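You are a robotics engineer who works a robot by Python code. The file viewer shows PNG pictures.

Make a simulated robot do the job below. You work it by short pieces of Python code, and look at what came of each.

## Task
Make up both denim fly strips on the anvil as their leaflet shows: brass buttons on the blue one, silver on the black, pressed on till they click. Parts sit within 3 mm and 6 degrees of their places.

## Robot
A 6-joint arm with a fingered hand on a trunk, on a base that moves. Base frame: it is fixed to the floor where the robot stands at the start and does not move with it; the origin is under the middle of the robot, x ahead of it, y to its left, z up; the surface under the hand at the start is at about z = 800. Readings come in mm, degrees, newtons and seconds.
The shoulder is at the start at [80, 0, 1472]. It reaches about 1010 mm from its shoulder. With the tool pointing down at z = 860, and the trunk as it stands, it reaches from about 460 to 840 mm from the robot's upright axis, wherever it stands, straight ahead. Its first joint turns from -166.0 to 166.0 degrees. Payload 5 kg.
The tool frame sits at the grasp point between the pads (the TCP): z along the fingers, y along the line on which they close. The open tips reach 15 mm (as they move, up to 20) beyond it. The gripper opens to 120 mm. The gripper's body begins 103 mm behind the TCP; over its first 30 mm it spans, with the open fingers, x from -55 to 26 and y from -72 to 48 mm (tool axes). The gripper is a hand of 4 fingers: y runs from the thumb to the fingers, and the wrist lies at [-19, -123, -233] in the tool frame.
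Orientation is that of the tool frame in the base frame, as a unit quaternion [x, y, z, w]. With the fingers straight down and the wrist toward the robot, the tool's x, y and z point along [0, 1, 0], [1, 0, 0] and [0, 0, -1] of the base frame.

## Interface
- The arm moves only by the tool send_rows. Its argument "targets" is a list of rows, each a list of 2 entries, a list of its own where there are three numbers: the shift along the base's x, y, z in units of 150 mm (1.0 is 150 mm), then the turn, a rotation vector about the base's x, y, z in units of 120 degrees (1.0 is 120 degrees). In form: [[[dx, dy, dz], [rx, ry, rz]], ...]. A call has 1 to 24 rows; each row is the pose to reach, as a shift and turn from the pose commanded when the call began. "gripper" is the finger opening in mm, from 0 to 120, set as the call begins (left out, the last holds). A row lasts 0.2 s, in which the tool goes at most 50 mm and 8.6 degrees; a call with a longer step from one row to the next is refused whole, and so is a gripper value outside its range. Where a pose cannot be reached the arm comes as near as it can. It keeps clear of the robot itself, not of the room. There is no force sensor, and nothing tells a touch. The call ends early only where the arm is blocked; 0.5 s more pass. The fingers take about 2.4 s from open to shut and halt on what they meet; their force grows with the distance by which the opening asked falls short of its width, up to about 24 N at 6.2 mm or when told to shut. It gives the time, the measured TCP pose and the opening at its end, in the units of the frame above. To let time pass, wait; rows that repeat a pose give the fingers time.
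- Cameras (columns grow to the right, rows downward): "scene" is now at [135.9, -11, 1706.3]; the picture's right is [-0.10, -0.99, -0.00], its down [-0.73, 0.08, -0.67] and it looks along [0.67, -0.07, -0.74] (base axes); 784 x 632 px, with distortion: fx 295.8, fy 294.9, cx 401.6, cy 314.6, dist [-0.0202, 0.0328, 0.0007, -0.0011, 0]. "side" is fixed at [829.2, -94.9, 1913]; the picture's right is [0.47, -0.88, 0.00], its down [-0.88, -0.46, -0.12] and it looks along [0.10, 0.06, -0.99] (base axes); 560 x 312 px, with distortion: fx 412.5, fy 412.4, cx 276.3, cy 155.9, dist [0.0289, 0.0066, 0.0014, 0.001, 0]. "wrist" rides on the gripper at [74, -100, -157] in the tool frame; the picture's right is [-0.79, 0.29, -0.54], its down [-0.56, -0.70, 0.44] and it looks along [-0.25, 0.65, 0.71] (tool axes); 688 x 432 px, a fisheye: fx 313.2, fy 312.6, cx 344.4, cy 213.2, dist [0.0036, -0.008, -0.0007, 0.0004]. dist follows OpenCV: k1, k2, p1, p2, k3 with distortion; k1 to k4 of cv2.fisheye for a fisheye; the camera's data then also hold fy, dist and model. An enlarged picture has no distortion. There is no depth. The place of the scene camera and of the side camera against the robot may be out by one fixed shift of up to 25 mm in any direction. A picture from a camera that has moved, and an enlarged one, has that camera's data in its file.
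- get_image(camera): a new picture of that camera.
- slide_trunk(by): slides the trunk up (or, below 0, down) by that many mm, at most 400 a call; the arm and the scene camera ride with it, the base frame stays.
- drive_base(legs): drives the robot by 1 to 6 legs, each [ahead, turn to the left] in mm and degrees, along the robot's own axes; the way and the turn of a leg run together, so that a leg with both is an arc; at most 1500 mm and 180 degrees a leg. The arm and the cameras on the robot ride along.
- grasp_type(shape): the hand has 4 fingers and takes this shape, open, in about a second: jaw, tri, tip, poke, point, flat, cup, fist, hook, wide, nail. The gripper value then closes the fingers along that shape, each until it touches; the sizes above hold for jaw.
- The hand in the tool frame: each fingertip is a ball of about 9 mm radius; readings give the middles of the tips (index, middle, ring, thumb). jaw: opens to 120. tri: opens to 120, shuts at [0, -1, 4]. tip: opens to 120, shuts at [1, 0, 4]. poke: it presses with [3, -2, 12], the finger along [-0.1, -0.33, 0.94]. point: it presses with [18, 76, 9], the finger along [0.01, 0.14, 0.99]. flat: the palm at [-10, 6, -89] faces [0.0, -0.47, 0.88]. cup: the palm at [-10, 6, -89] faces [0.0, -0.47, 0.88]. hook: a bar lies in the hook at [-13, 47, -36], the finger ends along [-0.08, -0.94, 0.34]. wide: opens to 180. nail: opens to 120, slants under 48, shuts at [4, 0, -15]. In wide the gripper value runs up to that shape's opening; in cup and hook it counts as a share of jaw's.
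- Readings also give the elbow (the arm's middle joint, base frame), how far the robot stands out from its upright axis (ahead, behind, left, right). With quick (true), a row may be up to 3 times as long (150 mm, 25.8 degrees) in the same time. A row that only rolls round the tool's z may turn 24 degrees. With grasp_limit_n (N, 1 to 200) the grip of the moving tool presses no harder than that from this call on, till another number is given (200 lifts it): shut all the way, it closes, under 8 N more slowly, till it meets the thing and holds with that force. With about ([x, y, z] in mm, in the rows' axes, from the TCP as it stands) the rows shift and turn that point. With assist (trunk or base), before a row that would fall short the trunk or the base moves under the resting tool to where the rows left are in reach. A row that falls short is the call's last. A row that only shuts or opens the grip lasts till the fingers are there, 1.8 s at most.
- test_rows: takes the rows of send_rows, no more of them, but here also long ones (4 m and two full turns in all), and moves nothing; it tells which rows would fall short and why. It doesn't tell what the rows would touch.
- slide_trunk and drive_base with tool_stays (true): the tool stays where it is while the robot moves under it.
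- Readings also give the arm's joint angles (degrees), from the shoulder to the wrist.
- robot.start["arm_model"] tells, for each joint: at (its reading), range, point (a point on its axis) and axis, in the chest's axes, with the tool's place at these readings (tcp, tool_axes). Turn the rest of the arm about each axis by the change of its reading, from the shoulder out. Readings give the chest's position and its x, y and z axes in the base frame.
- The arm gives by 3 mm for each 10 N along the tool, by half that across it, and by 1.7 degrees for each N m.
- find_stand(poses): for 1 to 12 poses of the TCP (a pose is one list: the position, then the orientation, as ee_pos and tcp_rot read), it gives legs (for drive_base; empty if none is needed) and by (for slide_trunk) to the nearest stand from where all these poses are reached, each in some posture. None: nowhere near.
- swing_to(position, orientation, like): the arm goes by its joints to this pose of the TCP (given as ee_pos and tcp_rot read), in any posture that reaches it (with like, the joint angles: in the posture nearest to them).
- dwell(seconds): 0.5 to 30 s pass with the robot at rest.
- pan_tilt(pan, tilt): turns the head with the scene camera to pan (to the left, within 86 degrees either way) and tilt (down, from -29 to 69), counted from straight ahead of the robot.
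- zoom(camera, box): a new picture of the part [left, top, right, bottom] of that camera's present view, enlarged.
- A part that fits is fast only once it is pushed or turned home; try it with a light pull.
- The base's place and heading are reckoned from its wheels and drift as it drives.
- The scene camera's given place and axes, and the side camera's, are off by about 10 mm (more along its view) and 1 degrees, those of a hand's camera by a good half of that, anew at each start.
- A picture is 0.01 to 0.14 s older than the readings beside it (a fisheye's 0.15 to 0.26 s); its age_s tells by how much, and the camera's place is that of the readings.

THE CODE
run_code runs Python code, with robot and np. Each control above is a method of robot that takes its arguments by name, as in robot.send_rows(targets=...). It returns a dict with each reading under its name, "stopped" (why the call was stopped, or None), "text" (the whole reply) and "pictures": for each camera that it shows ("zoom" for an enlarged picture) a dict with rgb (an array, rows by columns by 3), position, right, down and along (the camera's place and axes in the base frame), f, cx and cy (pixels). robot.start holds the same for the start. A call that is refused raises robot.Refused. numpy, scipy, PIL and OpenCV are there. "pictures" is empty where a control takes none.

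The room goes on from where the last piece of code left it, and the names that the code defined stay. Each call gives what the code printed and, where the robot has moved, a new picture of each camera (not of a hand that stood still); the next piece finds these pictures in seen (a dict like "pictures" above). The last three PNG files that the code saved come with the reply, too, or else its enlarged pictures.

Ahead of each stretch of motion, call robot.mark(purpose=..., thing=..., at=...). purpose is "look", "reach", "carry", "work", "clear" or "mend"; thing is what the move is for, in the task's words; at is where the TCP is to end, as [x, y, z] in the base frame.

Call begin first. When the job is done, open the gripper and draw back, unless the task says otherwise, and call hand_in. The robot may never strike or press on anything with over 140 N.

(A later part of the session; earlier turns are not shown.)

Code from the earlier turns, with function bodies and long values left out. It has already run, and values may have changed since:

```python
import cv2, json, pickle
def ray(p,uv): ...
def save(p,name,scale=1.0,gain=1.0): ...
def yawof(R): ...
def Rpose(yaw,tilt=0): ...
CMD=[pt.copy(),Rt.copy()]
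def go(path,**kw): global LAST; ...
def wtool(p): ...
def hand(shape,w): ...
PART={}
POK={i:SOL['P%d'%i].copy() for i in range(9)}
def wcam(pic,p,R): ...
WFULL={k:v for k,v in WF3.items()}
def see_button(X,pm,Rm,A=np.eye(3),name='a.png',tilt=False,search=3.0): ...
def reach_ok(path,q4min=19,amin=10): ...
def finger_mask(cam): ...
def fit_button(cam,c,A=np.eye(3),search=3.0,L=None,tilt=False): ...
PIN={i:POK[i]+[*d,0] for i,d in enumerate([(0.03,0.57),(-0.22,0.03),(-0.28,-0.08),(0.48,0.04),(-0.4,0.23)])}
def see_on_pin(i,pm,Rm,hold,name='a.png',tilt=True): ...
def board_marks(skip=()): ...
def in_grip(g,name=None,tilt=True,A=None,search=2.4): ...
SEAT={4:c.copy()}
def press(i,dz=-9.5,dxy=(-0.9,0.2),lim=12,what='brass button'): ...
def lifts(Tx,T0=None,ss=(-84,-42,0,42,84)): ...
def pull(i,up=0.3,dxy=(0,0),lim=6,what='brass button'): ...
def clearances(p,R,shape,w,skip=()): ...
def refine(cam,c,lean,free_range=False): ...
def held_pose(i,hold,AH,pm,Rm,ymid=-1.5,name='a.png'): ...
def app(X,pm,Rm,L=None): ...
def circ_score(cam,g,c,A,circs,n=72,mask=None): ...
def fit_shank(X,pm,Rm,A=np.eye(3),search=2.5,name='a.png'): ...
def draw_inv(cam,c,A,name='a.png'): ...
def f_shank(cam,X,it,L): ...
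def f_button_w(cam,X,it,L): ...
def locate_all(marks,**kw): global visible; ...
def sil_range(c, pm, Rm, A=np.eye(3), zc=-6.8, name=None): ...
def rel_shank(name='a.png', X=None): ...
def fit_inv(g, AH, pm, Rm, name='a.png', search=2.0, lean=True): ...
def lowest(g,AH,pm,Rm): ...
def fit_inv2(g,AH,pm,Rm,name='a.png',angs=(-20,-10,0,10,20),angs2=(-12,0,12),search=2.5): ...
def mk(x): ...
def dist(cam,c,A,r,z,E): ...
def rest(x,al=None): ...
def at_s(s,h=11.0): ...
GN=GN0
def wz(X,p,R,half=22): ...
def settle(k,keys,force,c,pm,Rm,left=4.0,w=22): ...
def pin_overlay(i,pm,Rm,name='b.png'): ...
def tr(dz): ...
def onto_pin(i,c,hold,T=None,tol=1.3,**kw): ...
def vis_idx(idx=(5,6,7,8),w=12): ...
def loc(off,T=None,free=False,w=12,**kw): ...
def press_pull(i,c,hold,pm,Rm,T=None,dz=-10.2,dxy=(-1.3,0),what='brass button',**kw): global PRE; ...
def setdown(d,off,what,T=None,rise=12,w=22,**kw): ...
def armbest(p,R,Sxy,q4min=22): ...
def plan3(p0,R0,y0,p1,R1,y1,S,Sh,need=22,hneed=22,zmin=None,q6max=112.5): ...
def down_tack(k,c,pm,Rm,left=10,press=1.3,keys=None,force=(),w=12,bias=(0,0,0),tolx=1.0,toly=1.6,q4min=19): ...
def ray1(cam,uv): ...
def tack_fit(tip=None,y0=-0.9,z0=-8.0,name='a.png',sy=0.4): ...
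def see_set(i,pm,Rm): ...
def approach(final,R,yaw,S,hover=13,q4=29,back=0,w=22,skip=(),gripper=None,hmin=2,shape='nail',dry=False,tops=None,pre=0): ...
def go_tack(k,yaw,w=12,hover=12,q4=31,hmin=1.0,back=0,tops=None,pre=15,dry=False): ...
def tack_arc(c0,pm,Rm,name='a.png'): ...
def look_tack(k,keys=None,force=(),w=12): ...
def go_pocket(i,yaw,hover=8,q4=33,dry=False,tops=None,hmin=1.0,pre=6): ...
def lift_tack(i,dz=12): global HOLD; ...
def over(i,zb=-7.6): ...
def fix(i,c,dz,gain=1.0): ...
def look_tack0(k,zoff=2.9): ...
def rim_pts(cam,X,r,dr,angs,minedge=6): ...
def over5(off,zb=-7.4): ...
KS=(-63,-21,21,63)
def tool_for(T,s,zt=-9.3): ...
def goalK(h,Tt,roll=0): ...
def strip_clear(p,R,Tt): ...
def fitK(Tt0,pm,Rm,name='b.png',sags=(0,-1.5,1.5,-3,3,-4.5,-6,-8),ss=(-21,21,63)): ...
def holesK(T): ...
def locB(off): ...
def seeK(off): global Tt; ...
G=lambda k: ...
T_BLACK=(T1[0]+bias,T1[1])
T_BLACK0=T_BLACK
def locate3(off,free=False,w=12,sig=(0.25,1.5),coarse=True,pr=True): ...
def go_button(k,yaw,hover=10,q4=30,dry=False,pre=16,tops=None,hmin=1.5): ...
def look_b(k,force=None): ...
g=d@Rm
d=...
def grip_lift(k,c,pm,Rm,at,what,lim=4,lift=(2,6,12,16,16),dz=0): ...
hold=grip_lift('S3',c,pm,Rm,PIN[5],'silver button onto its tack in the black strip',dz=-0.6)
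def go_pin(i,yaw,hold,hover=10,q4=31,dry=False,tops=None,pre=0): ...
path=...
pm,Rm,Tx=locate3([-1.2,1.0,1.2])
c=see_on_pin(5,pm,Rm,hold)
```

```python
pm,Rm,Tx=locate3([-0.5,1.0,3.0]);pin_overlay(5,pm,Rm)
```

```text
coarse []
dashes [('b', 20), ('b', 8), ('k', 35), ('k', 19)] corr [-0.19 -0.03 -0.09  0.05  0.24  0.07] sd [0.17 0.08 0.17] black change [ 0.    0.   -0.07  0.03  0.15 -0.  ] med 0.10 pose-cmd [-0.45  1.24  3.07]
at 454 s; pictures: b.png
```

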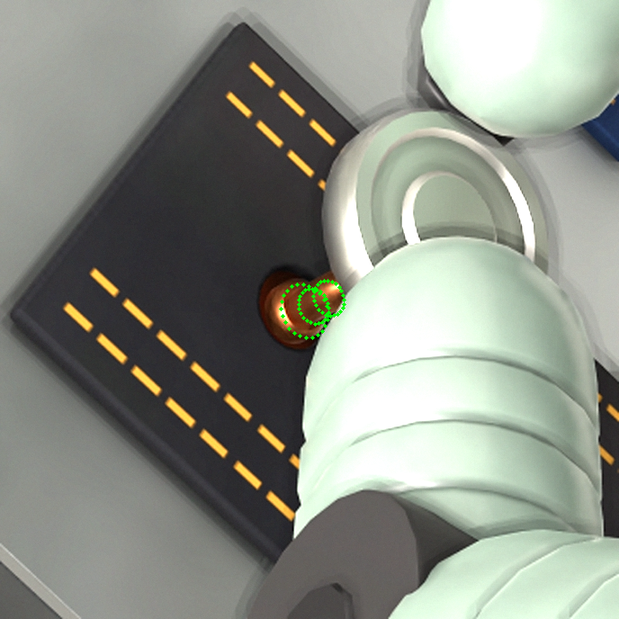

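```python
_finger_mask0=finger_mask
GEO=[None]
def finger_mask(cam):
    if GEO[0] is None: return _finger_mask0(cam)
    p,R=GEO[0];h,w_=cam['rgb'].shape[:2];U,V=np.meshgrid(np.arange(0,w_,2),np.arange(0,h,2));d=ray(cam,np.c_[U.ravel(),V.ravel()]);m=np.ones(len(d),bool)
    for c_,r in (((3.3,-17.0,-16.8),10.7),((2,-23,-19),11.3),((4.6,15.0,-14.6),8.7)):
        v=p+R@np.array(c_)-cam['position'];t=d@v;m&=np.linalg.norm(v-t[:,None]*d,axis=1)>r
    return cv2.resize(m.reshape(U.shape).astype(np.float32),(w_,h),interpolation=cv2.INTER_NEAREST).astype(float)
def see_on_pin(i,pm,Rm,hold,name='a.png',tilt=True):
    c=pm+Rm@hold;w_=wcam(wz(c,pm,Rm,32),pm,Rm);L=[];GEO[0]=(pm,Rm)
    try: c,s=fit_button(w_,c,L=L,tilt=tilt,search=2.0);see_on_pin.m=(w_,finger_mask(w_))
    finally: GEO[0]=None
    save(L[0],name,1)
    print('button top - pin base',c-PIN[i],'in tool',(c-pm)@Rm,'score %.2f'%s,'| pose - cmd',pm-CMD[0]);return c
c=see_on_pin(5,pm,Rm,hold);w_,m_=see_on_pin.m;save((w_['rgb']*(0.5+0.5*m_[...,None])).astype(np.uint8),'b.png',1,2)
```

```text
free lean: shift [ 0.08 -0.07] axis leans to x 0.6 y -1.6 deg score 0.42 -> 0.47
button top - pin base [ 0.86  0.27 24.29] in tool [  3.6   -1.47 -10.51] score 0.42 | pose - cmd [-0.45  1.24  3.07]
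at 454 s; pictures: a.png, b.png
```

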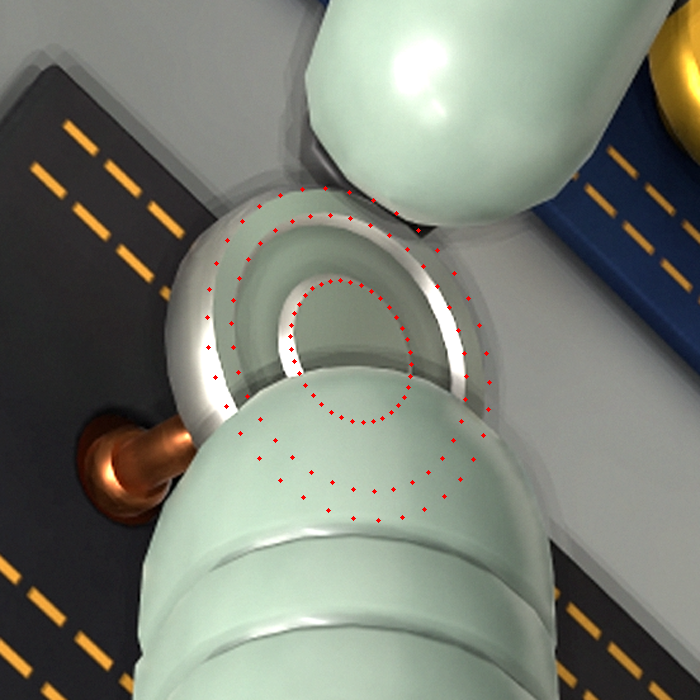

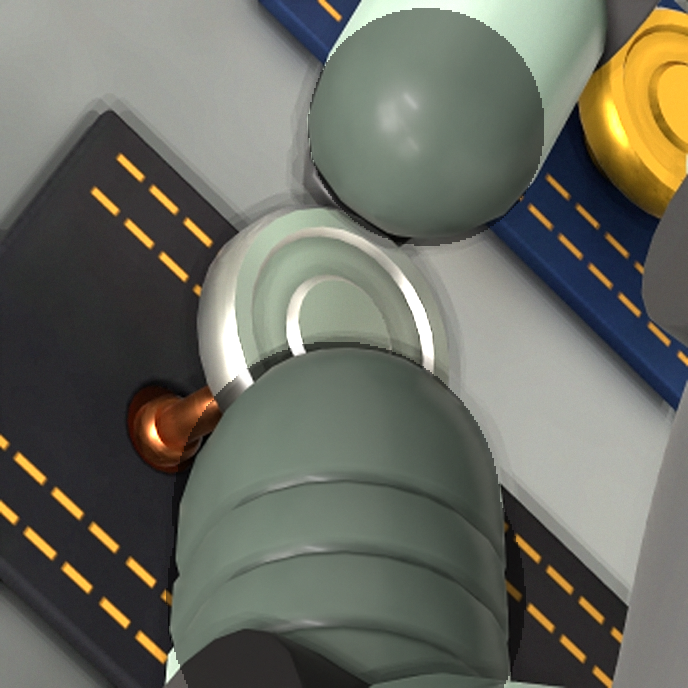

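```python
def on_pin(i,off,hold,free=False,name='a.png'):
    pm,Rm,Tx=locate3(off,free=free,coarse=False);c=see_on_pin(i,pm,Rm,hold,name=name);return pm,Rm,Tx,c
path=[(CMD[0]+np.array([-0.5*a,-0.15*a,-3.0*b]),CMD[1]) for a,b in ((0.9,0.5),(1,1),(1,1),(1,1))];assert reach_ok(path);go(path)
pm,Rm,Tx,c=on_pin(5,[-0.7,1.2,2.7],hold)
```

```text
reach: arm 24 q4 29..30 True
t 455.1 pos [959.1 230.9 824.9] err [-2.18  2.57  1.95] rot err [ 0.09 -0.07  0.04] width 11.8 stopped None chest z 1532.0 q [-22.9, 36.5, 0.0, 30.1, -12.9, -30.6, 19.9]
  tips [6.2, 14.5, -14.9] [3.1, -17.8, -16.9]
dashes [('b', 18), ('b', 7), ('k', 36), ('k', 7), ('k', 16)] corr [-0.18 -0.   -0.11  0.43  0.57 -1.29] sd [0.19 0.09 0.18] black change [ 0.    0.   -0.06  0.06  0.08 -0.  ] med 0.11 pose-cmd [-0.27  1.77  1.41]
  free lean: shift [ 0.04 -0.01] axis leans to x 1.8 y -1.5 deg score 0.42 -> 0.49
button top - pin base [ 0.5   0.58 19.63] in tool [  3.56  -1.54 -10.51] score 0.42 | pose - cmd [-0.27  1.77  1.41]
at 455 s; pictures: scene, wrist, side, a.png
```

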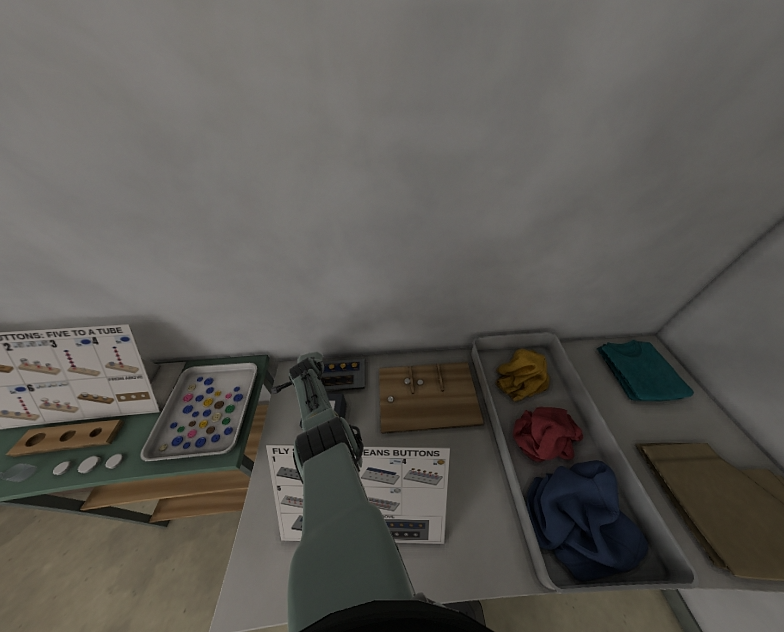

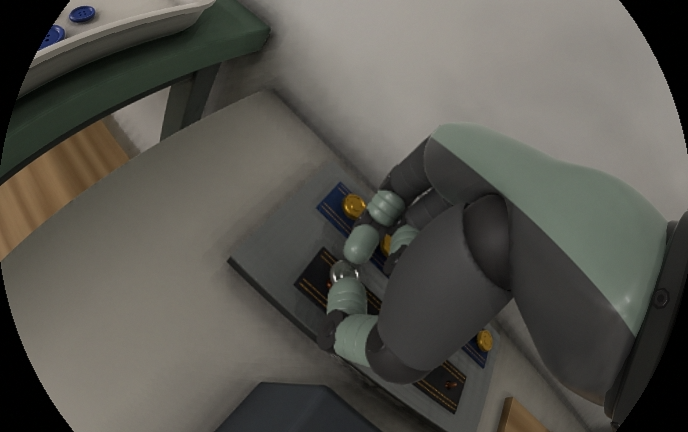

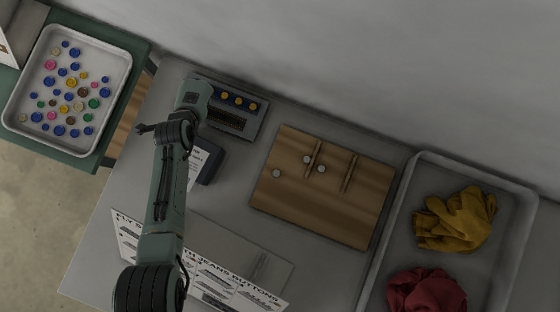

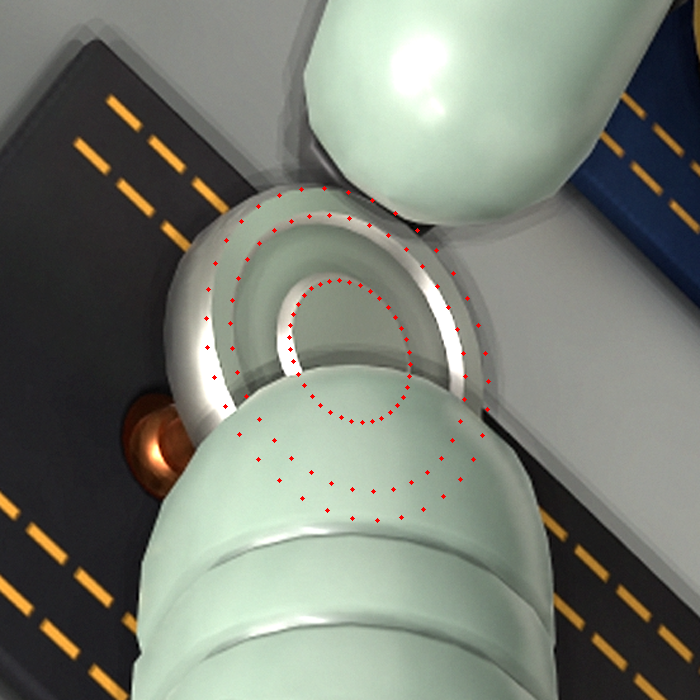

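```python
tr(12.5-(c-PIN[5])[2]);pm,Rm,Tx,c=on_pin(5,[-0.3,1.6,1.8],hold)
```

```text
trunk -7.1 pos [961.4, 231.8, 818.1] err [0.12 3.47 2.25] chest z 1526.0 q [-22.9, 36.5, 0.0, 30.2, -12.8, -30.7, 19.8] None
dashes [('b', 17), ('k', 37), ('k', 7), ('k', 16)] corr [-0.17 -0.03 -0.07 -0.29  0.05  1.36] sd [0.25 0.11 0.2 ] black change [ 0.   -0.   -0.03  0.12  0.02  0.  ] med 0.10 pose-cmd [-0.59  1.65  3.16]
  free lean: shift [0.13 0.05] axis leans to x 2.1 y -1.6 deg score 0.43 -> 0.49
button top - pin base [ 0.17  0.48 14.28] in tool [  3.57  -1.54 -10.51] score 0.43 | pose - cmd [-0.59  1.65  3.16]
at 456 s; pictures: scene, wrist, side, a.png
```

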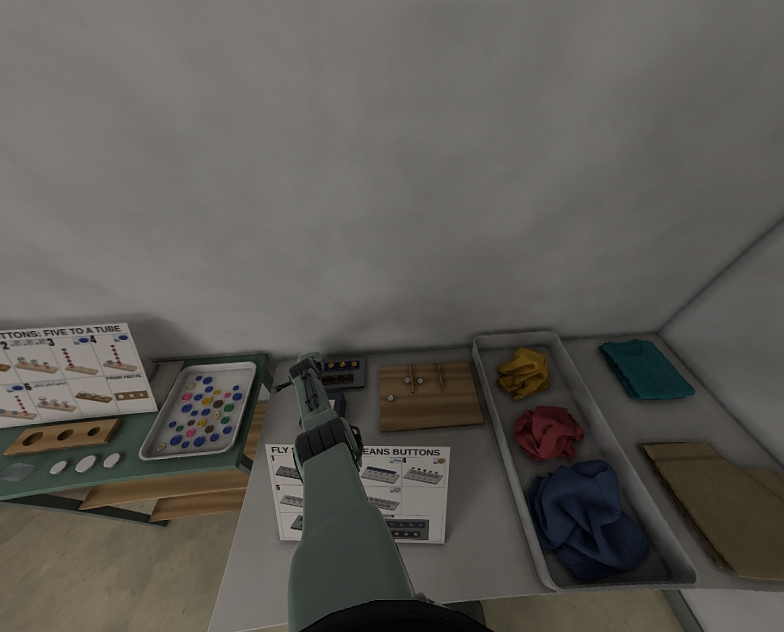

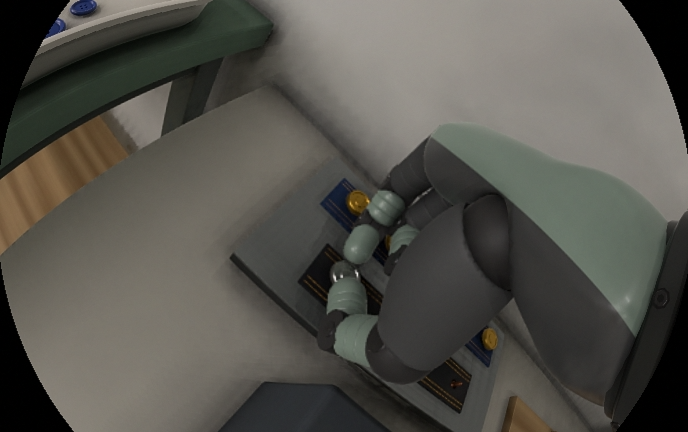

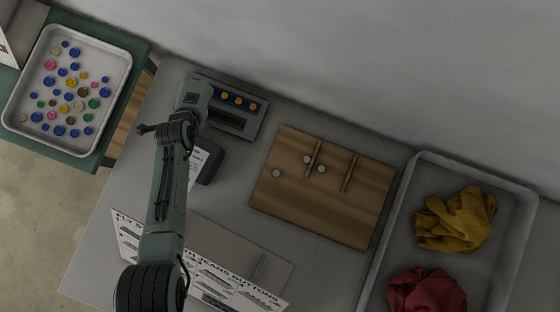

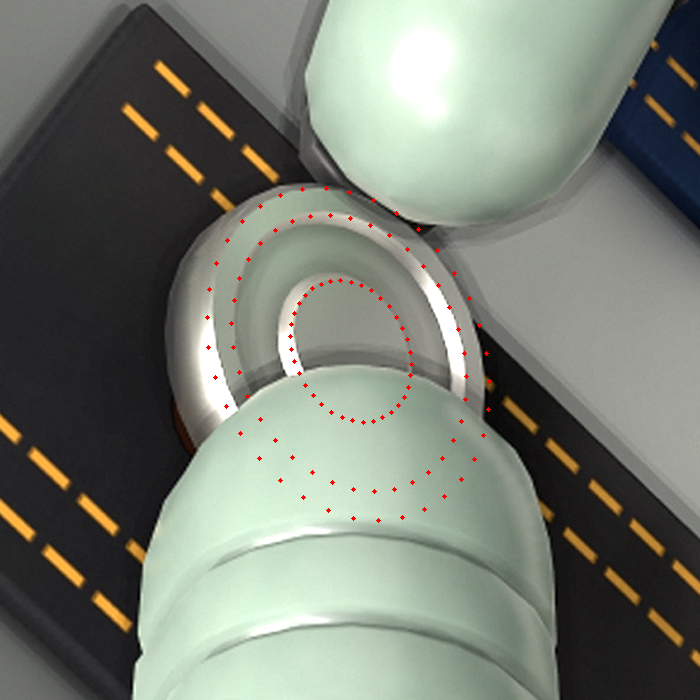

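```python
WHAT='silver button'
off0=np.array([-0.45,1.6,2.5]);PRE=(CMD[0].copy(),off0,c.copy());e=(c-PIN[5])[:2]
press(5,dz=-11.4,dxy=np.array([-1.1,-0.4])-0.6*e,what=WHAT)
pm,Rm,Tx,c=on_pin(5,off0+[1.1,0.4,8.6],hold);print('press about %.0f N'%(((pm-CMD[0])[2]-off0[2])/0.3))
```

```text
reach: arm 19 q4 21..28 True
t 457.0 pos [960.6 231.7 815.6] err [ 0.52  4.06 11.15] rot err [ 0.47 -0.33  0.04] width 14.0 stopped None chest z 1525.7 q [-22.8, 38.9, 0.0, 24.3, -14.0, -27.1, 21.3]
  tips [4.8, 13.0, -16.1] [3.2, -18.7, -17.0]
dashes [('b', 16), ('k', 39), ('k', 6), ('k', 18)] corr [-0.22 -0.12 -0.05  1.41  0.55 -0.19] sd [0.25 0.1  0.2 ] black change [ 0.   -0.   -0.04  0.08  0.02  0.  ] med 0.11 pose-cmd [ 2.06  2.55 10.91]
  free lean: shift [-0.03 -0.01] axis leans to x -0.6 y -0.7 deg score 0.50 -> 0.51
button top - pin base [ 1.24  0.75 10.63] in tool [  3.79  -1.79 -10.51] score 0.50 | pose - cmd [ 2.06  2.55 10.91]
press about 28 N
at 457 s; pictures: scene, wrist, side, a.png
```

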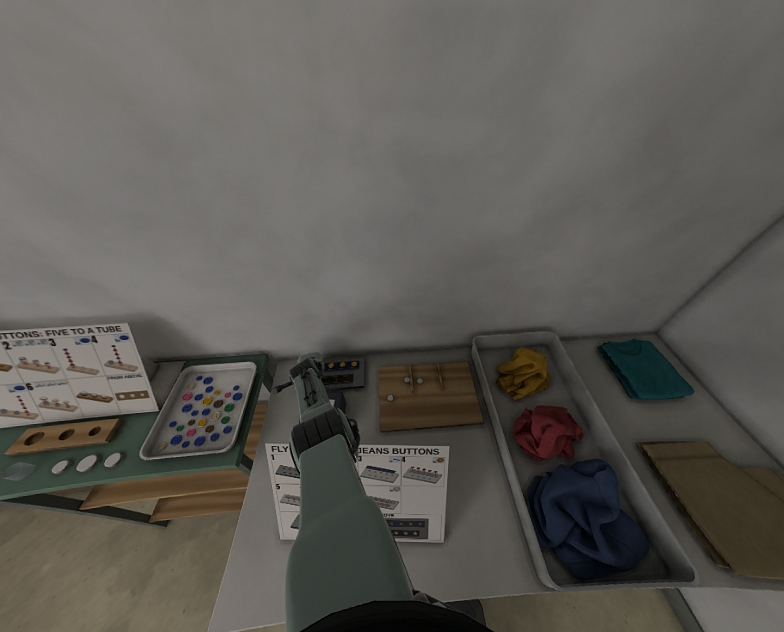

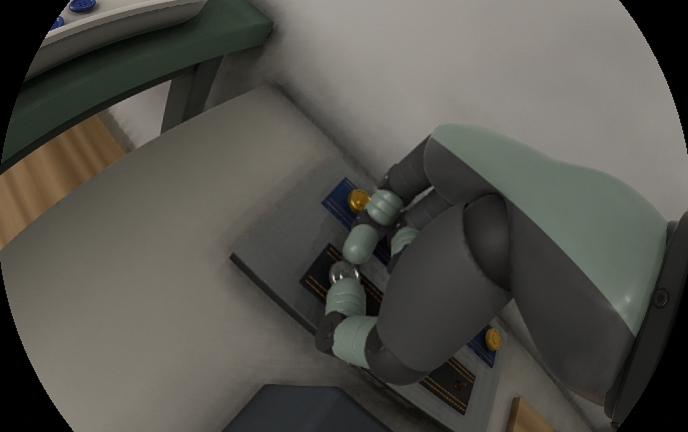

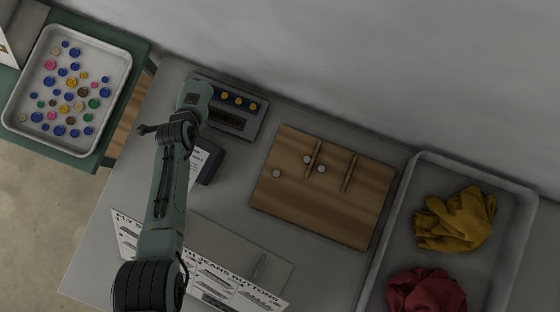

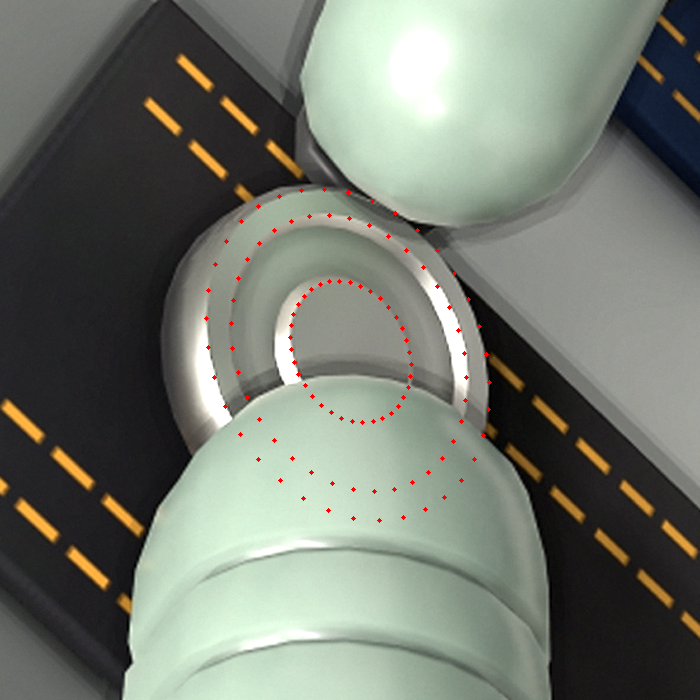

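```python
pull(5,up=-0.5,dxy=(-0.2,0),what=WHAT)
pm,Rm,Tx,c=on_pin(5,off0,hold,free=True);print('lifts',lifts(Tx,T_BLACK,KS))
```

```text
t 458.3 pos [960.7 230.2 816.3] err [-0.38  1.87  0.95] rot err [ 0.03 -0.16  0.11] width 10.9 stopped None chest z 1525.6 q [-22.9, 36.6, 0.0, 29.8, -12.9, -30.5, 19.9]
  tips [4.5, 14.0, -15.1] [2.8, -17.7, -15.8]
dashes [('b', 16), ('k', 38), ('k', 6), ('k', 18)] corr [-0.02  0.04 -0.11  0.12 -0.26 -1.04] sd [0.54 0.13 0.61] black change [ 0.12 -0.07  0.01 -0.12  0.04  0.1 ] med 0.09 pose-cmd [-0.33  1.34  1.46]
  free lean: shift [-0.1   0.03] axis leans to x 0.2 y -1.5 deg score 0.47 -> 0.50
button top - pin base [-0.26  0.37 12.08] in tool [  3.95  -1.92 -10.51] score 0.47 | pose - cmd [-0.33  1.34  1.46]
lifts [-0.02, 0.06, 0.14, 0.21]
at 458 s; pictures: scene, wrist, side, a.png
```

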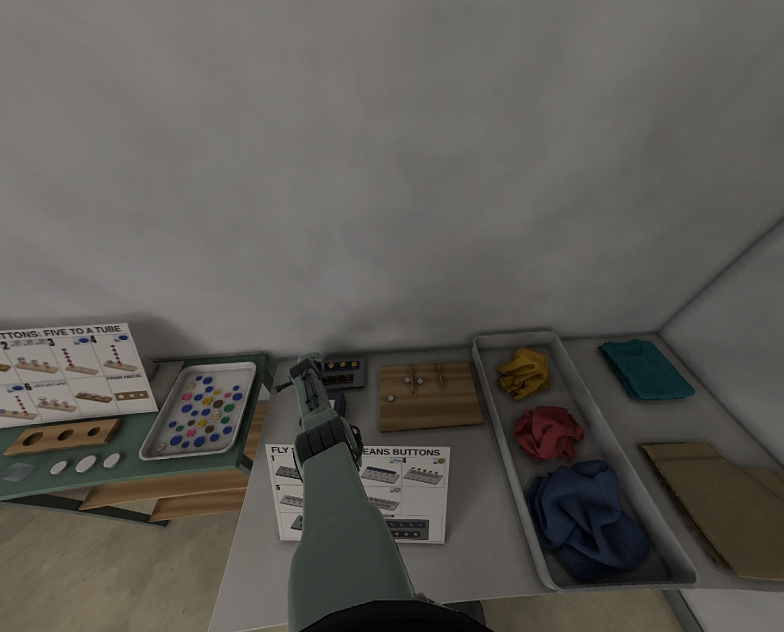

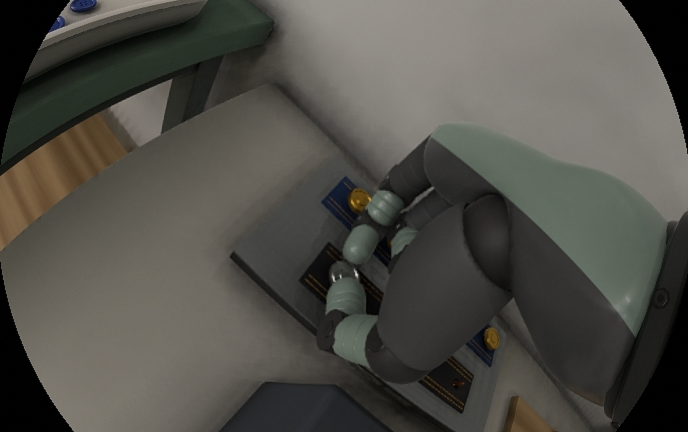

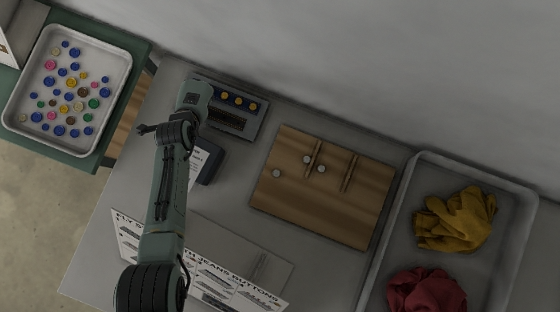

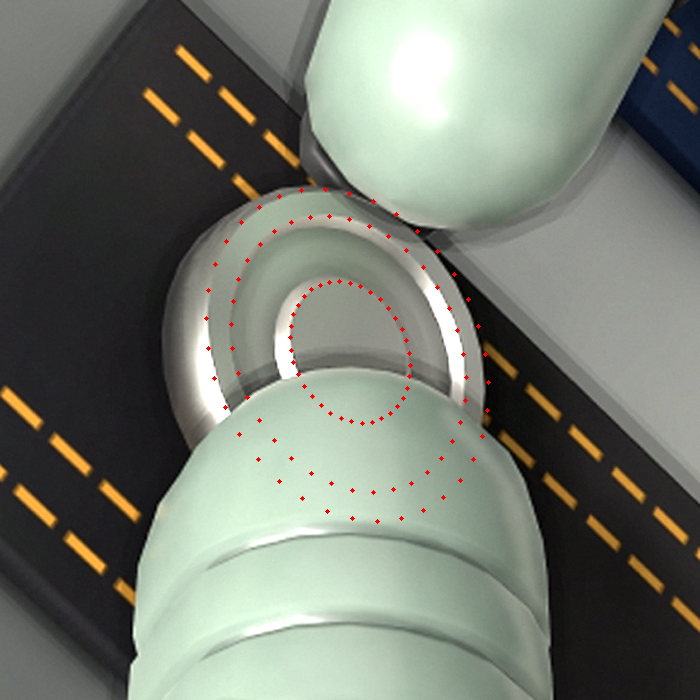

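```python
tr(1.2);pm,Rm,Tx,c=on_pin(5,[-0.4,1.4,1.8],hold,free=True);print('lifts',lifts(Tx,T_BLACK,KS))
```

```text
trunk 1.2 pos [961.0, 231.0, 818.2] err [-0.08  2.67  1.65] chest z 1525.6 q [-22.9, 36.4, 0.0, 30.5, -12.8, -30.9, 19.7] None
dashes [('b', 16), ('k', 38), ('k', 6), ('k', 17)] corr [-0.01  0.   -0.12  0.08 -0.09 -1.21] sd [0.54 0.13 0.61] black change [ 0.13  0.08  0.03 -0.18  0.04  0.29] med 0.10 pose-cmd [-0.32  1.31  0.59]
  free lean: shift [0.03 0.04] axis leans to x -0.8 y -2.5 deg score 0.46 -> 0.50
button top - pin base [-0.38  0.4  12.42] in tool [  4.05  -2.04 -10.51] score 0.46 | pose - cmd [-0.32  1.31  0.59]
lifts [0.16, 0.24, 0.33, 0.42]
at 459 s; pictures: scene, wrist, side, a.png
```

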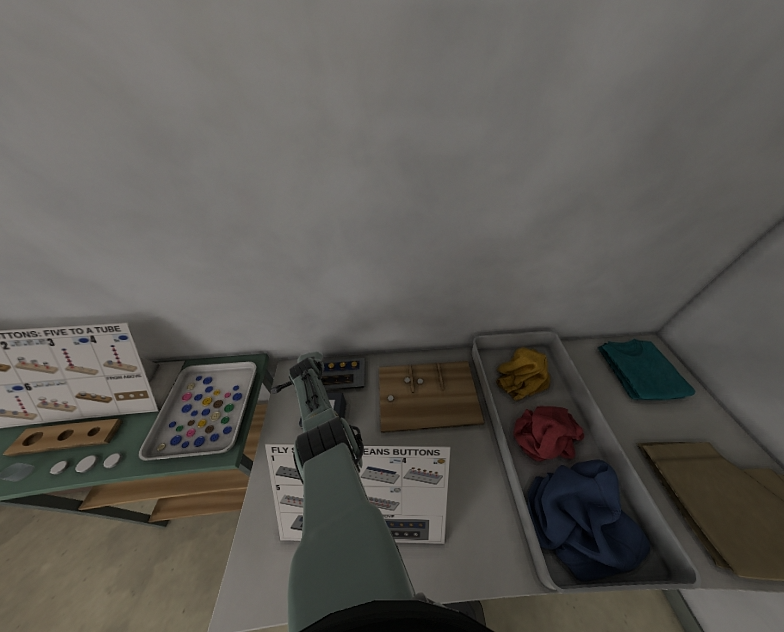

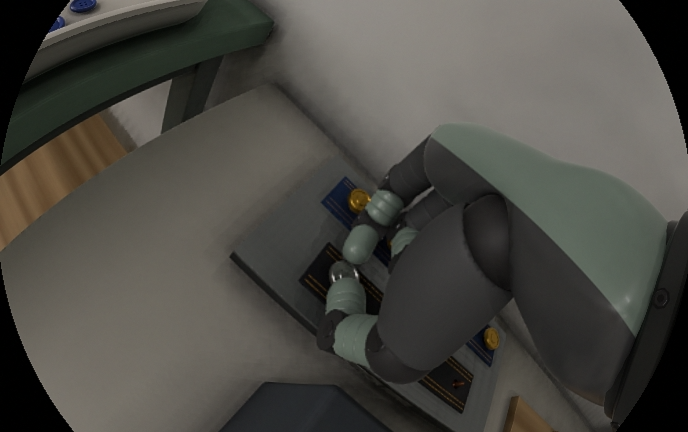

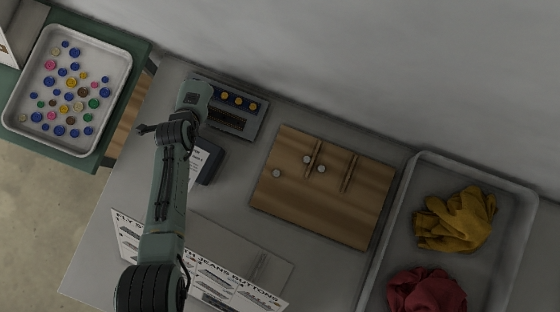

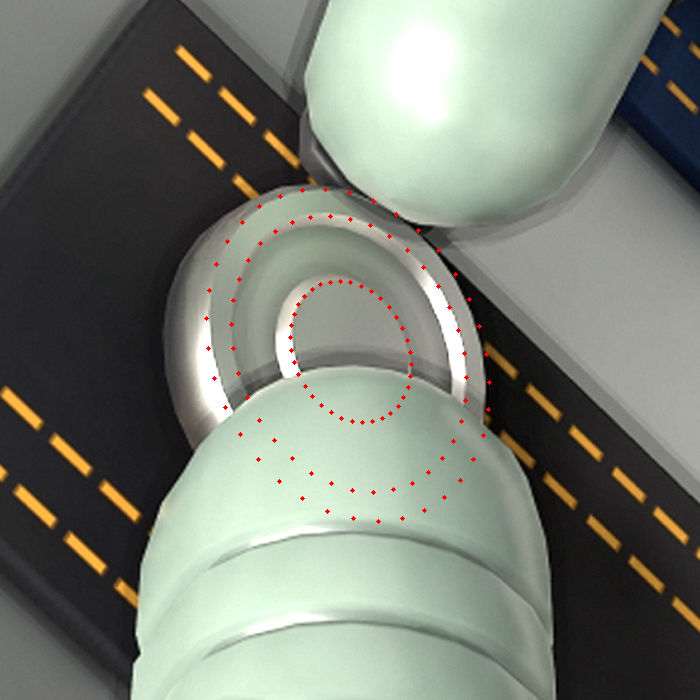

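```python
tr(1.3);pm,Rm,Tx,c=on_pin(5,[-0.4,1.4,1.4],hold,free=True);print('lifts',lifts(Tx,T_BLACK,KS))
```

```text
trunk 1.3 pos [959.2, 232.3, 820.0] err [-1.88  3.97  2.15] chest z 1527.4 q [-22.9, 36.5, 0.0, 30.1, -12.8, -30.6, 19.9] None
dashes [('b', 16), ('k', 38), ('k', 6), ('k', 17)] corr [ 0.    0.01 -0.1   0.49  0.17 -0.24] sd [0.52 0.13 0.6 ] black change [ 0.88 -0.04 -0.09  0.06  0.26  1.25] med 0.09 pose-cmd [0.09 1.57 1.16]
  free lean: shift [-0.02  0.17] axis leans to x 1.5 y -1.4 deg score 0.45 -> 0.49
button top - pin base [ 0.05  0.53 14.28] in tool [  3.91  -2.03 -10.51] score 0.45 | pose - cmd [0.09 1.57 1.16]
lifts [0.3, 0.94, 1.57, 2.21]
at 459 s; pictures: scene, wrist, side, a.png
```

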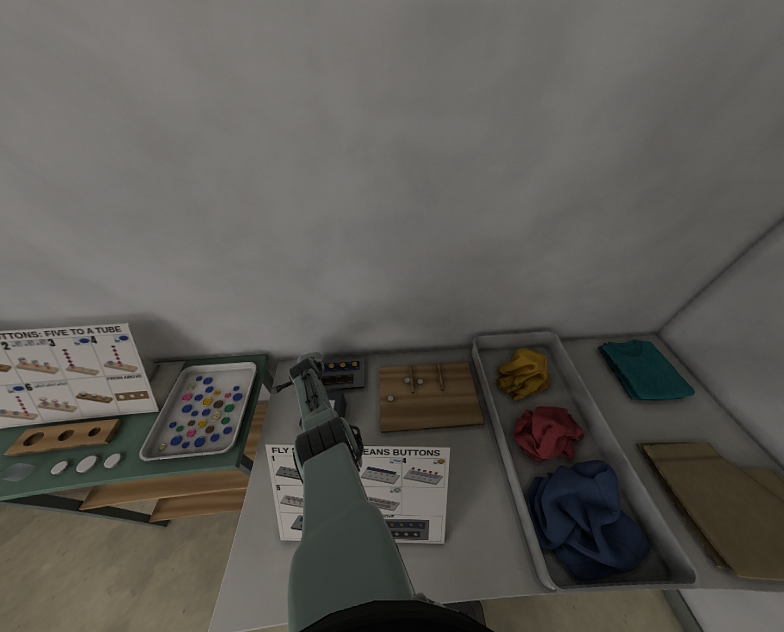

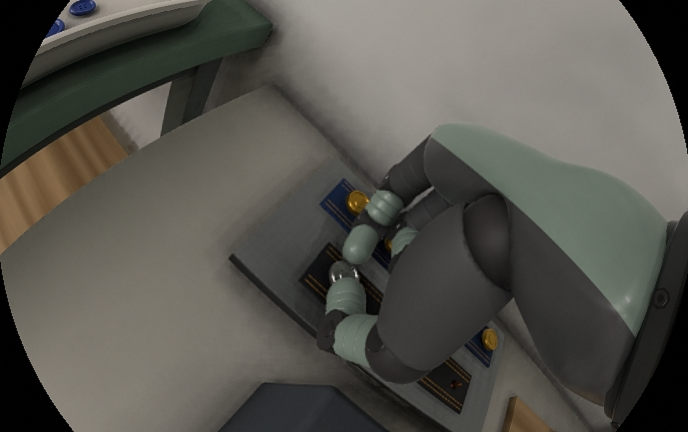

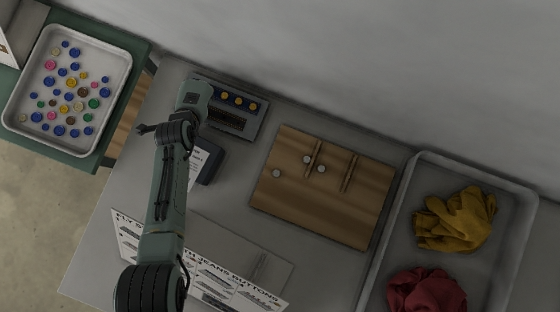

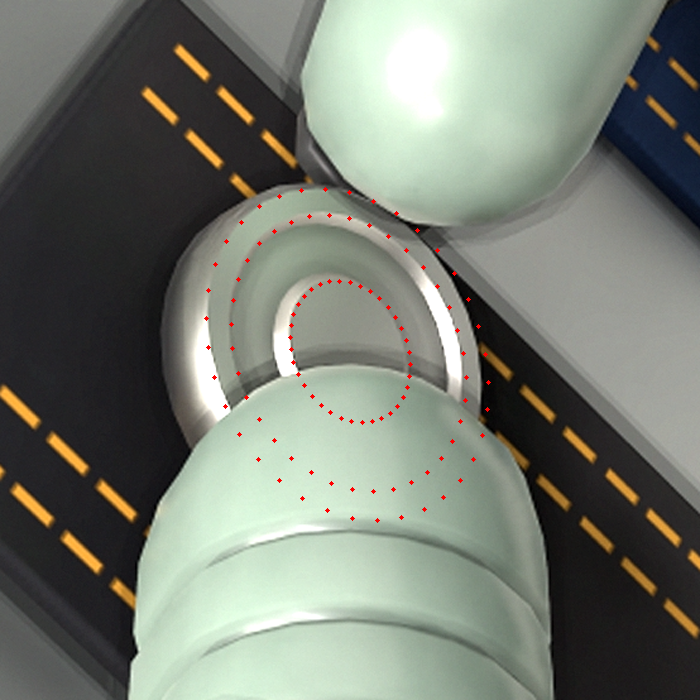

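```python
tr(-3.0);pm,Rm,Tx,c=on_pin(5,[-0.3,1.5,1.6],hold,free=True);print('lifts',lifts(Tx,T_BLACK,KS))
```

```text
trunk -3.0 pos [959.8, 230.9, 816.6] err [-1.28  2.57  1.75] chest z 1524.3 q [-22.9, 36.5, 0.0, 30.1, -12.9, -30.7, 19.9] None
dashes [('b', 16), ('k', 38), ('k', 6), ('k', 17)] corr [-0.   -0.   -0.12  0.28 -0.02  0.96] sd [0.54 0.13 0.61] black change [ 0.41 -0.1   0.05  0.13  0.2   0.14] med 0.11 pose-cmd [-0.02  1.48  2.56]
  free lean: shift [-0.07  0.15] axis leans to x 1.5 y -1.0 deg score 0.45 -> 0.49
button top - pin base [ 0.01  0.47 12.68] in tool [  3.92  -1.96 -10.51] score 0.45 | pose - cmd [-0.02  1.48  2.56]
lifts [-0.3, -0.0, 0.29, 0.59]
at 460 s; pictures: scene, wrist, side, a.png
```

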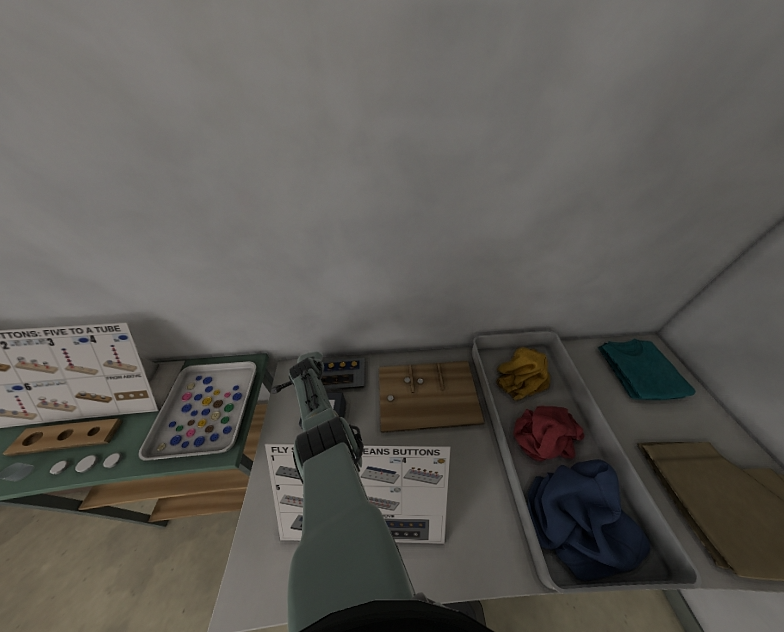

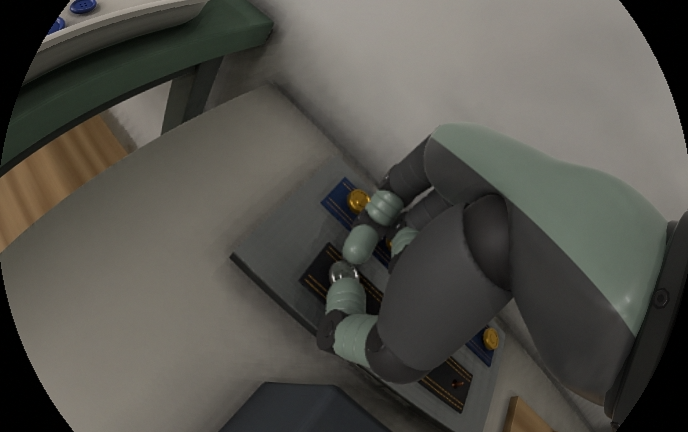

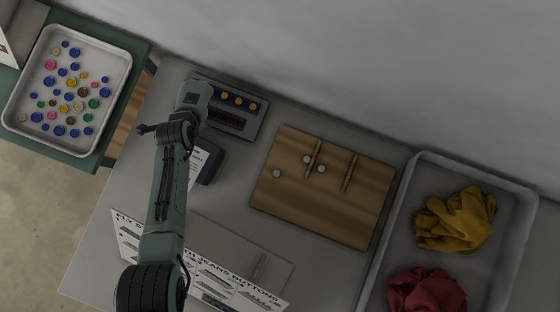

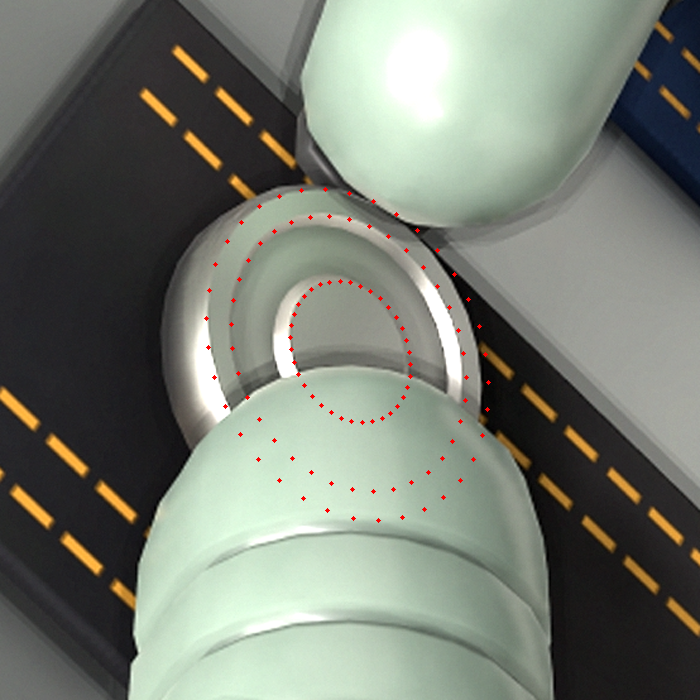

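```python
def let_go(i,dz=-0.8,rise=13,w=22):
    robot.mark(purpose='clear',thing='silver button on the black strip',at=(CMD[0]+[0,0,rise]).tolist())
    go([(CMD[0]+[0,0,z],CMD[1]) for z in (dz,dz,dz+0.7,5,rise,rise)],gripper=w)
def see_seat(i,off):
    global T_BLACK
    pm,Rm,Tx=locate3(off,free=False,coarse=False,w=22);_,_,Tf=locate3(pm-CMD[0],free=True,coarse=False,w=22);print('lifts',lifts(Tf,T_BLACK,KS))
    X=PIN[i]+[0,0,11.2];c=see_button(X,pm,Rm,tilt=True);print('seat - pocket',c-POK[i]);SEAT[i]=c;T_BLACK=Tx;return pm,Rm
let_go(5);pm,Rm=see_seat(5,[-0.3,1.5,2.0])
```

```text
t 462.3 pos [959.3 231.6 830.1] err [-1.78  3.27  2.25] rot err [0.   0.   0.11] width 21.8 stopped None chest z 1524.4 q [-22.9, 34.5, 0.0, 36.1, -11.5, -34.7, 18.3]
  tips [4.0, 19.9, -13.4] [2.3, -20.8, -16.4]
dashes [('b', 18), ('b', 5), ('k', 27), ('k', 16)] corr [-0.96  0.53 -0.66 -0.66  1.2  -0.68] sd [0.28 0.13 0.3 ] black change [ 0.01 -0.    0.01  0.3   0.55 -0.01] med 0.55 pose-cmd [-0.96  2.7   1.32]
dashes [('b', 18), ('b', 5), ('k', 35), ('k', 9), ('k', 16)] corr [-0.    0.02 -0.18  0.78 -0.61 -1.56] sd [0.3  0.14 0.38] black change [ 0.07  0.13 -0.06 -0.25  0.42  0.45] med 0.10 pose-cmd [-0.19  2.1  -0.24]
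lifts [0.39, 0.43, 0.47, 0.51]
  free lean: shift [ 0.02 -0.03] axis leans to x -1.0 y 0.4 deg score 0.53 -> 0.56
button - expected [0.71 0.8  0.  ] in tool [ 2.56 -0.74  2.72] score 0.53
seat - pocket [ 0.83  0.38 11.2 ]
at 462 s; pictures: scene, wrist, side, a.png
```

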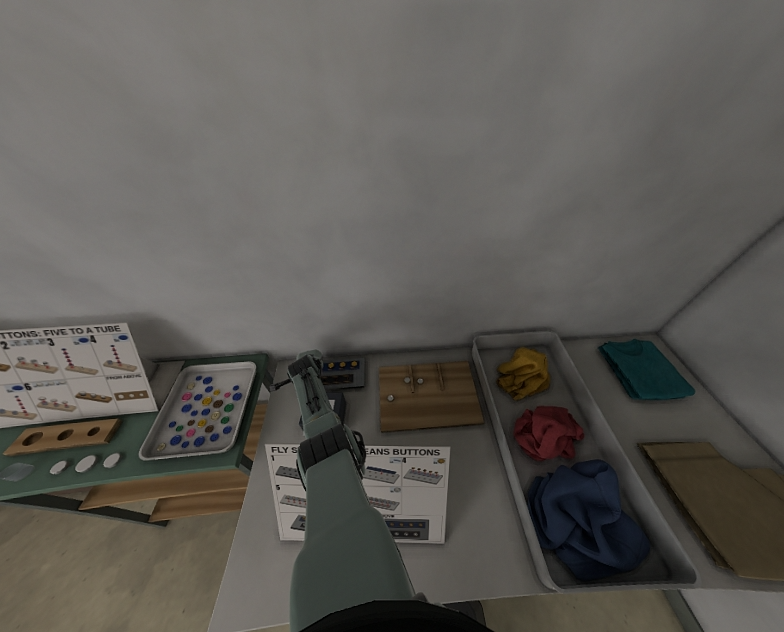

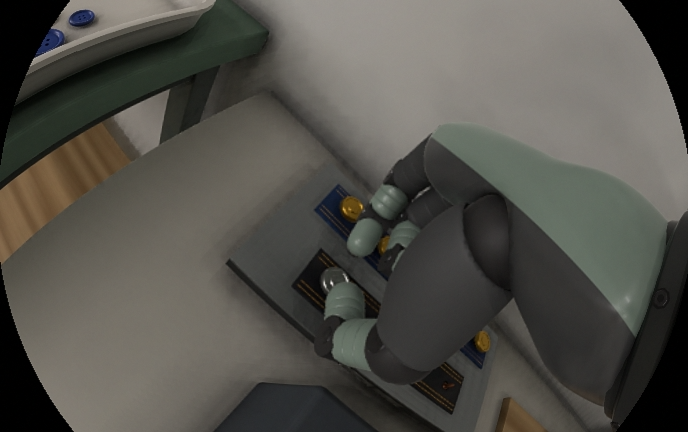

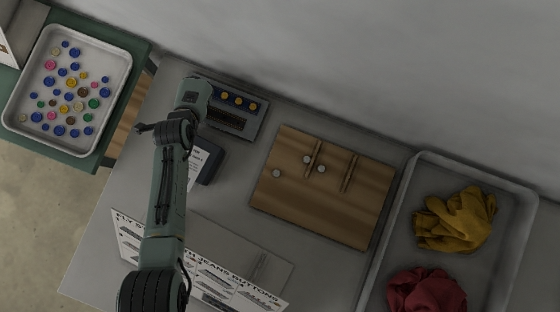

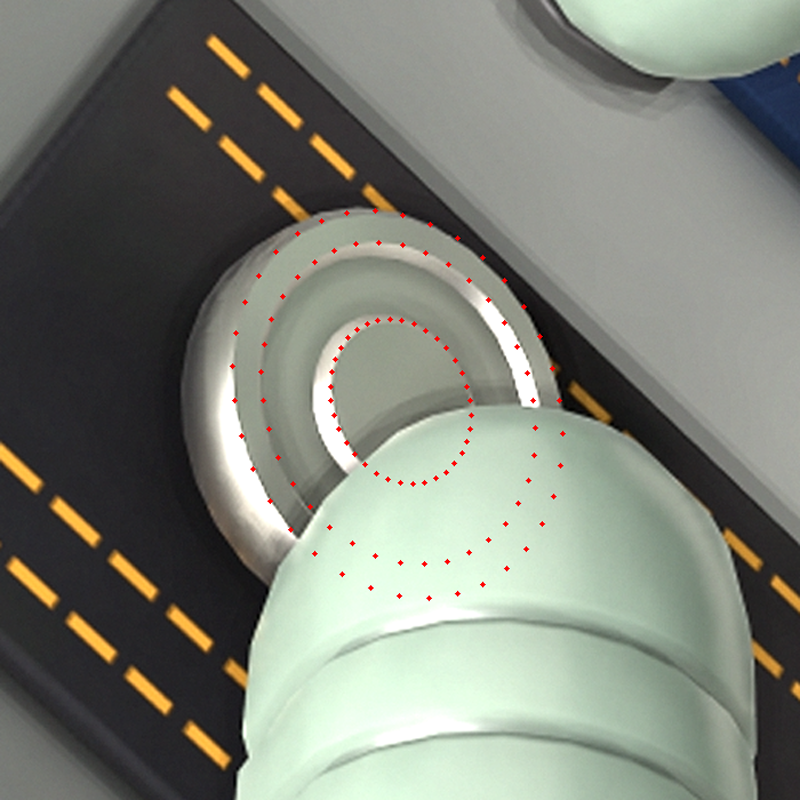

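```python
T_BLACK=T_BLACK0
pm,Rm=see_seat(5,[-0.3,1.8,0.6])
for yaw in (30,34,38):
    try: path,Sh=go_button('S2',yaw,dry=True,pre=0,q4=27)
    except AssertionError as e: print('no',e)
```

```text
dashes [('b', 18), ('b', 4), ('k', 35), ('k', 9), ('k', 16)] corr [-0.05 -0.07 -0.19  0.42  0.31 -1.24] sd [0.19 0.1  0.19] black change [ 0.    0.   -0.06  0.14  0.32  0.  ] med 0.10 pose-cmd [ 0.12  2.11 -0.64]
dashes [('b', 18), ('b', 4), ('k', 35), ('k', 9), ('k', 16)] corr [ 0.02 -0.01 -0.17 -0.   -0.03  0.02] sd [0.29 0.14 0.36] black change [ 0.11  0.08 -0.03  0.12  0.33 -0.03] med 0.10 pose-cmd [ 0.12  2.09 -0.62]
lifts [-0.13, -0.06, 0.01, 0.08]
  free lean: shift [-0.01  0.02] axis leans to x -0.5 y -1.0 deg score 0.55 -> 0.55
button - expected [0.42 0.53 0.  ] in tool [ 3.3  -1.94  0.78] score 0.55
seat - pocket [ 0.54  0.11 11.2 ]
plan3 pen 0 arm 16 hand 24 q4 36 q6 50
  trunk 1558 rows 13 arm 16 (11, 'rib1', 13.9) mid 36 drop 0 True
hover arm [18. 38.] final rib1 5 S1 23 rib2 35
plan3 pen 0 arm 22 hand 24 q4 34 q6 51
  trunk 1558 rows 13 arm 22 (11, 'rib1', 12.9) mid 41 drop 0 True
hover arm [27. 34.] final rib1 4 S1 21 rib2 32
plan3 pen 0 arm 22 hand 24 q4 29 q6 53
  trunk 1558 rows 13 arm 22 (11, 'rib1', 12.3) mid 41 drop 0 True
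hover arm [38. 29.] final rib1 3 S1 18 rib2 30
at 462 s; pictures: a.png
```

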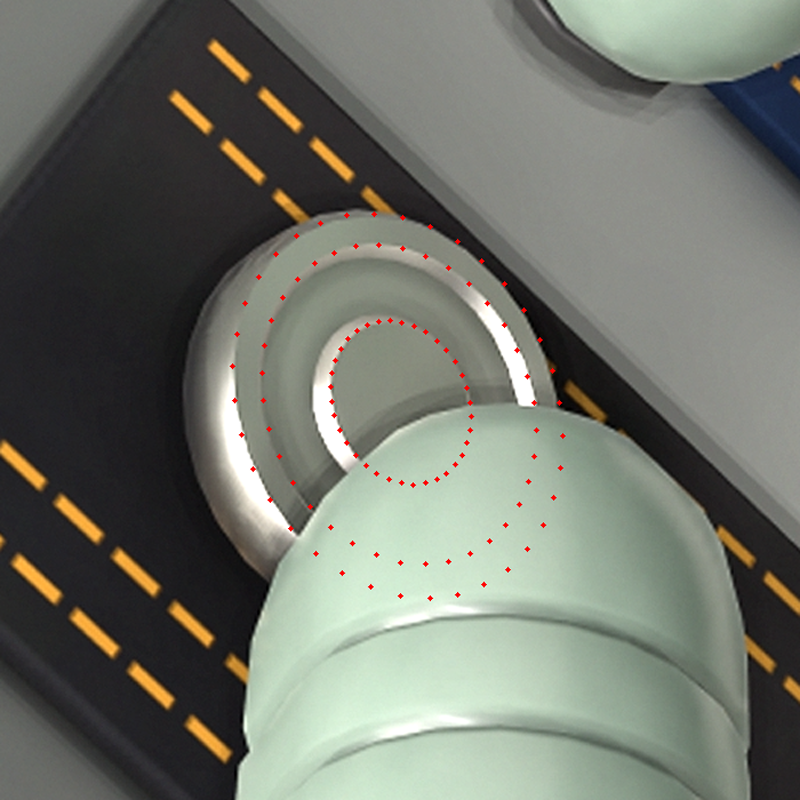

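```python
def go_button(k,yaw,hover=10,q4=30,dry=False,pre=0,tops=None,hmin=1.5,off=(-1.6,1.0,0)):
    R=Rpose(yaw,0);final=PART[k]+[0,0,9]-R@GN
    if not dry: robot.mark(purpose='reach',thing='silver button on the board',at=final.tolist())
    return approach(final-off,R,yaw,hand('nail',22),hover=hover,q4=q4,w=22,skip=(k,),gripper=22,hmin=hmin,tops=tops,pre=pre,dry=dry)
go_button('S2',36,hover=9,q4=27)
pm,Rm,c,d=look_b('S2')
```

```text
plan3 pen 0 arm 22 hand 25 q4 31 q6 52
  trunk 1558 rows 13 arm 22 (11, 'rib1', 11.5) mid 40 drop 0 True
hover arm [33. 31.] final rib1 3 S1 20 rib2 31
trunk 33.2 pos [960.5, 231.6, 863.0] err [-0.58  3.27  1.95] chest z 1558.4 q [-22.9, 34.4, 0.0, 36.4, -11.5, -34.8, 18.2] None
(13, 22.0, [52, 55, 58, 61, 64, 67, 70, 74, 79, 84, 87, 88, 88], 23)
t 466.2 pos [ 976.  -152.1  820.4] err [-0.34  3.37  1.9 ] rot err [ 0.1   0.2  -0.26] width 21.8 stopped None chest z 1558.4 q [20.7, 32.1, 0.0, 32.6, 39.4, -45.6, -71.7]
  tips [4.0, 19.9, -13.4] [2.3, -20.8, -16.4]
locate n 3 of 3 corr [ 0.   -0.02 -0.01  0.66 -1.08 -0.78] sd [0.25 0.13 0.36] rms 0.34
button - expected [-0.   -0.08  0.  ] in tool [ 4.2  -3.28 -0.76] score 0.56
to go [ -1.97  -1.37 -10.13] in tool [ 0.   -2.38 10.14] pose-cmd [0.32 2.3  1.12]
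at 466 s; pictures: scene, wrist, side, a.png
```

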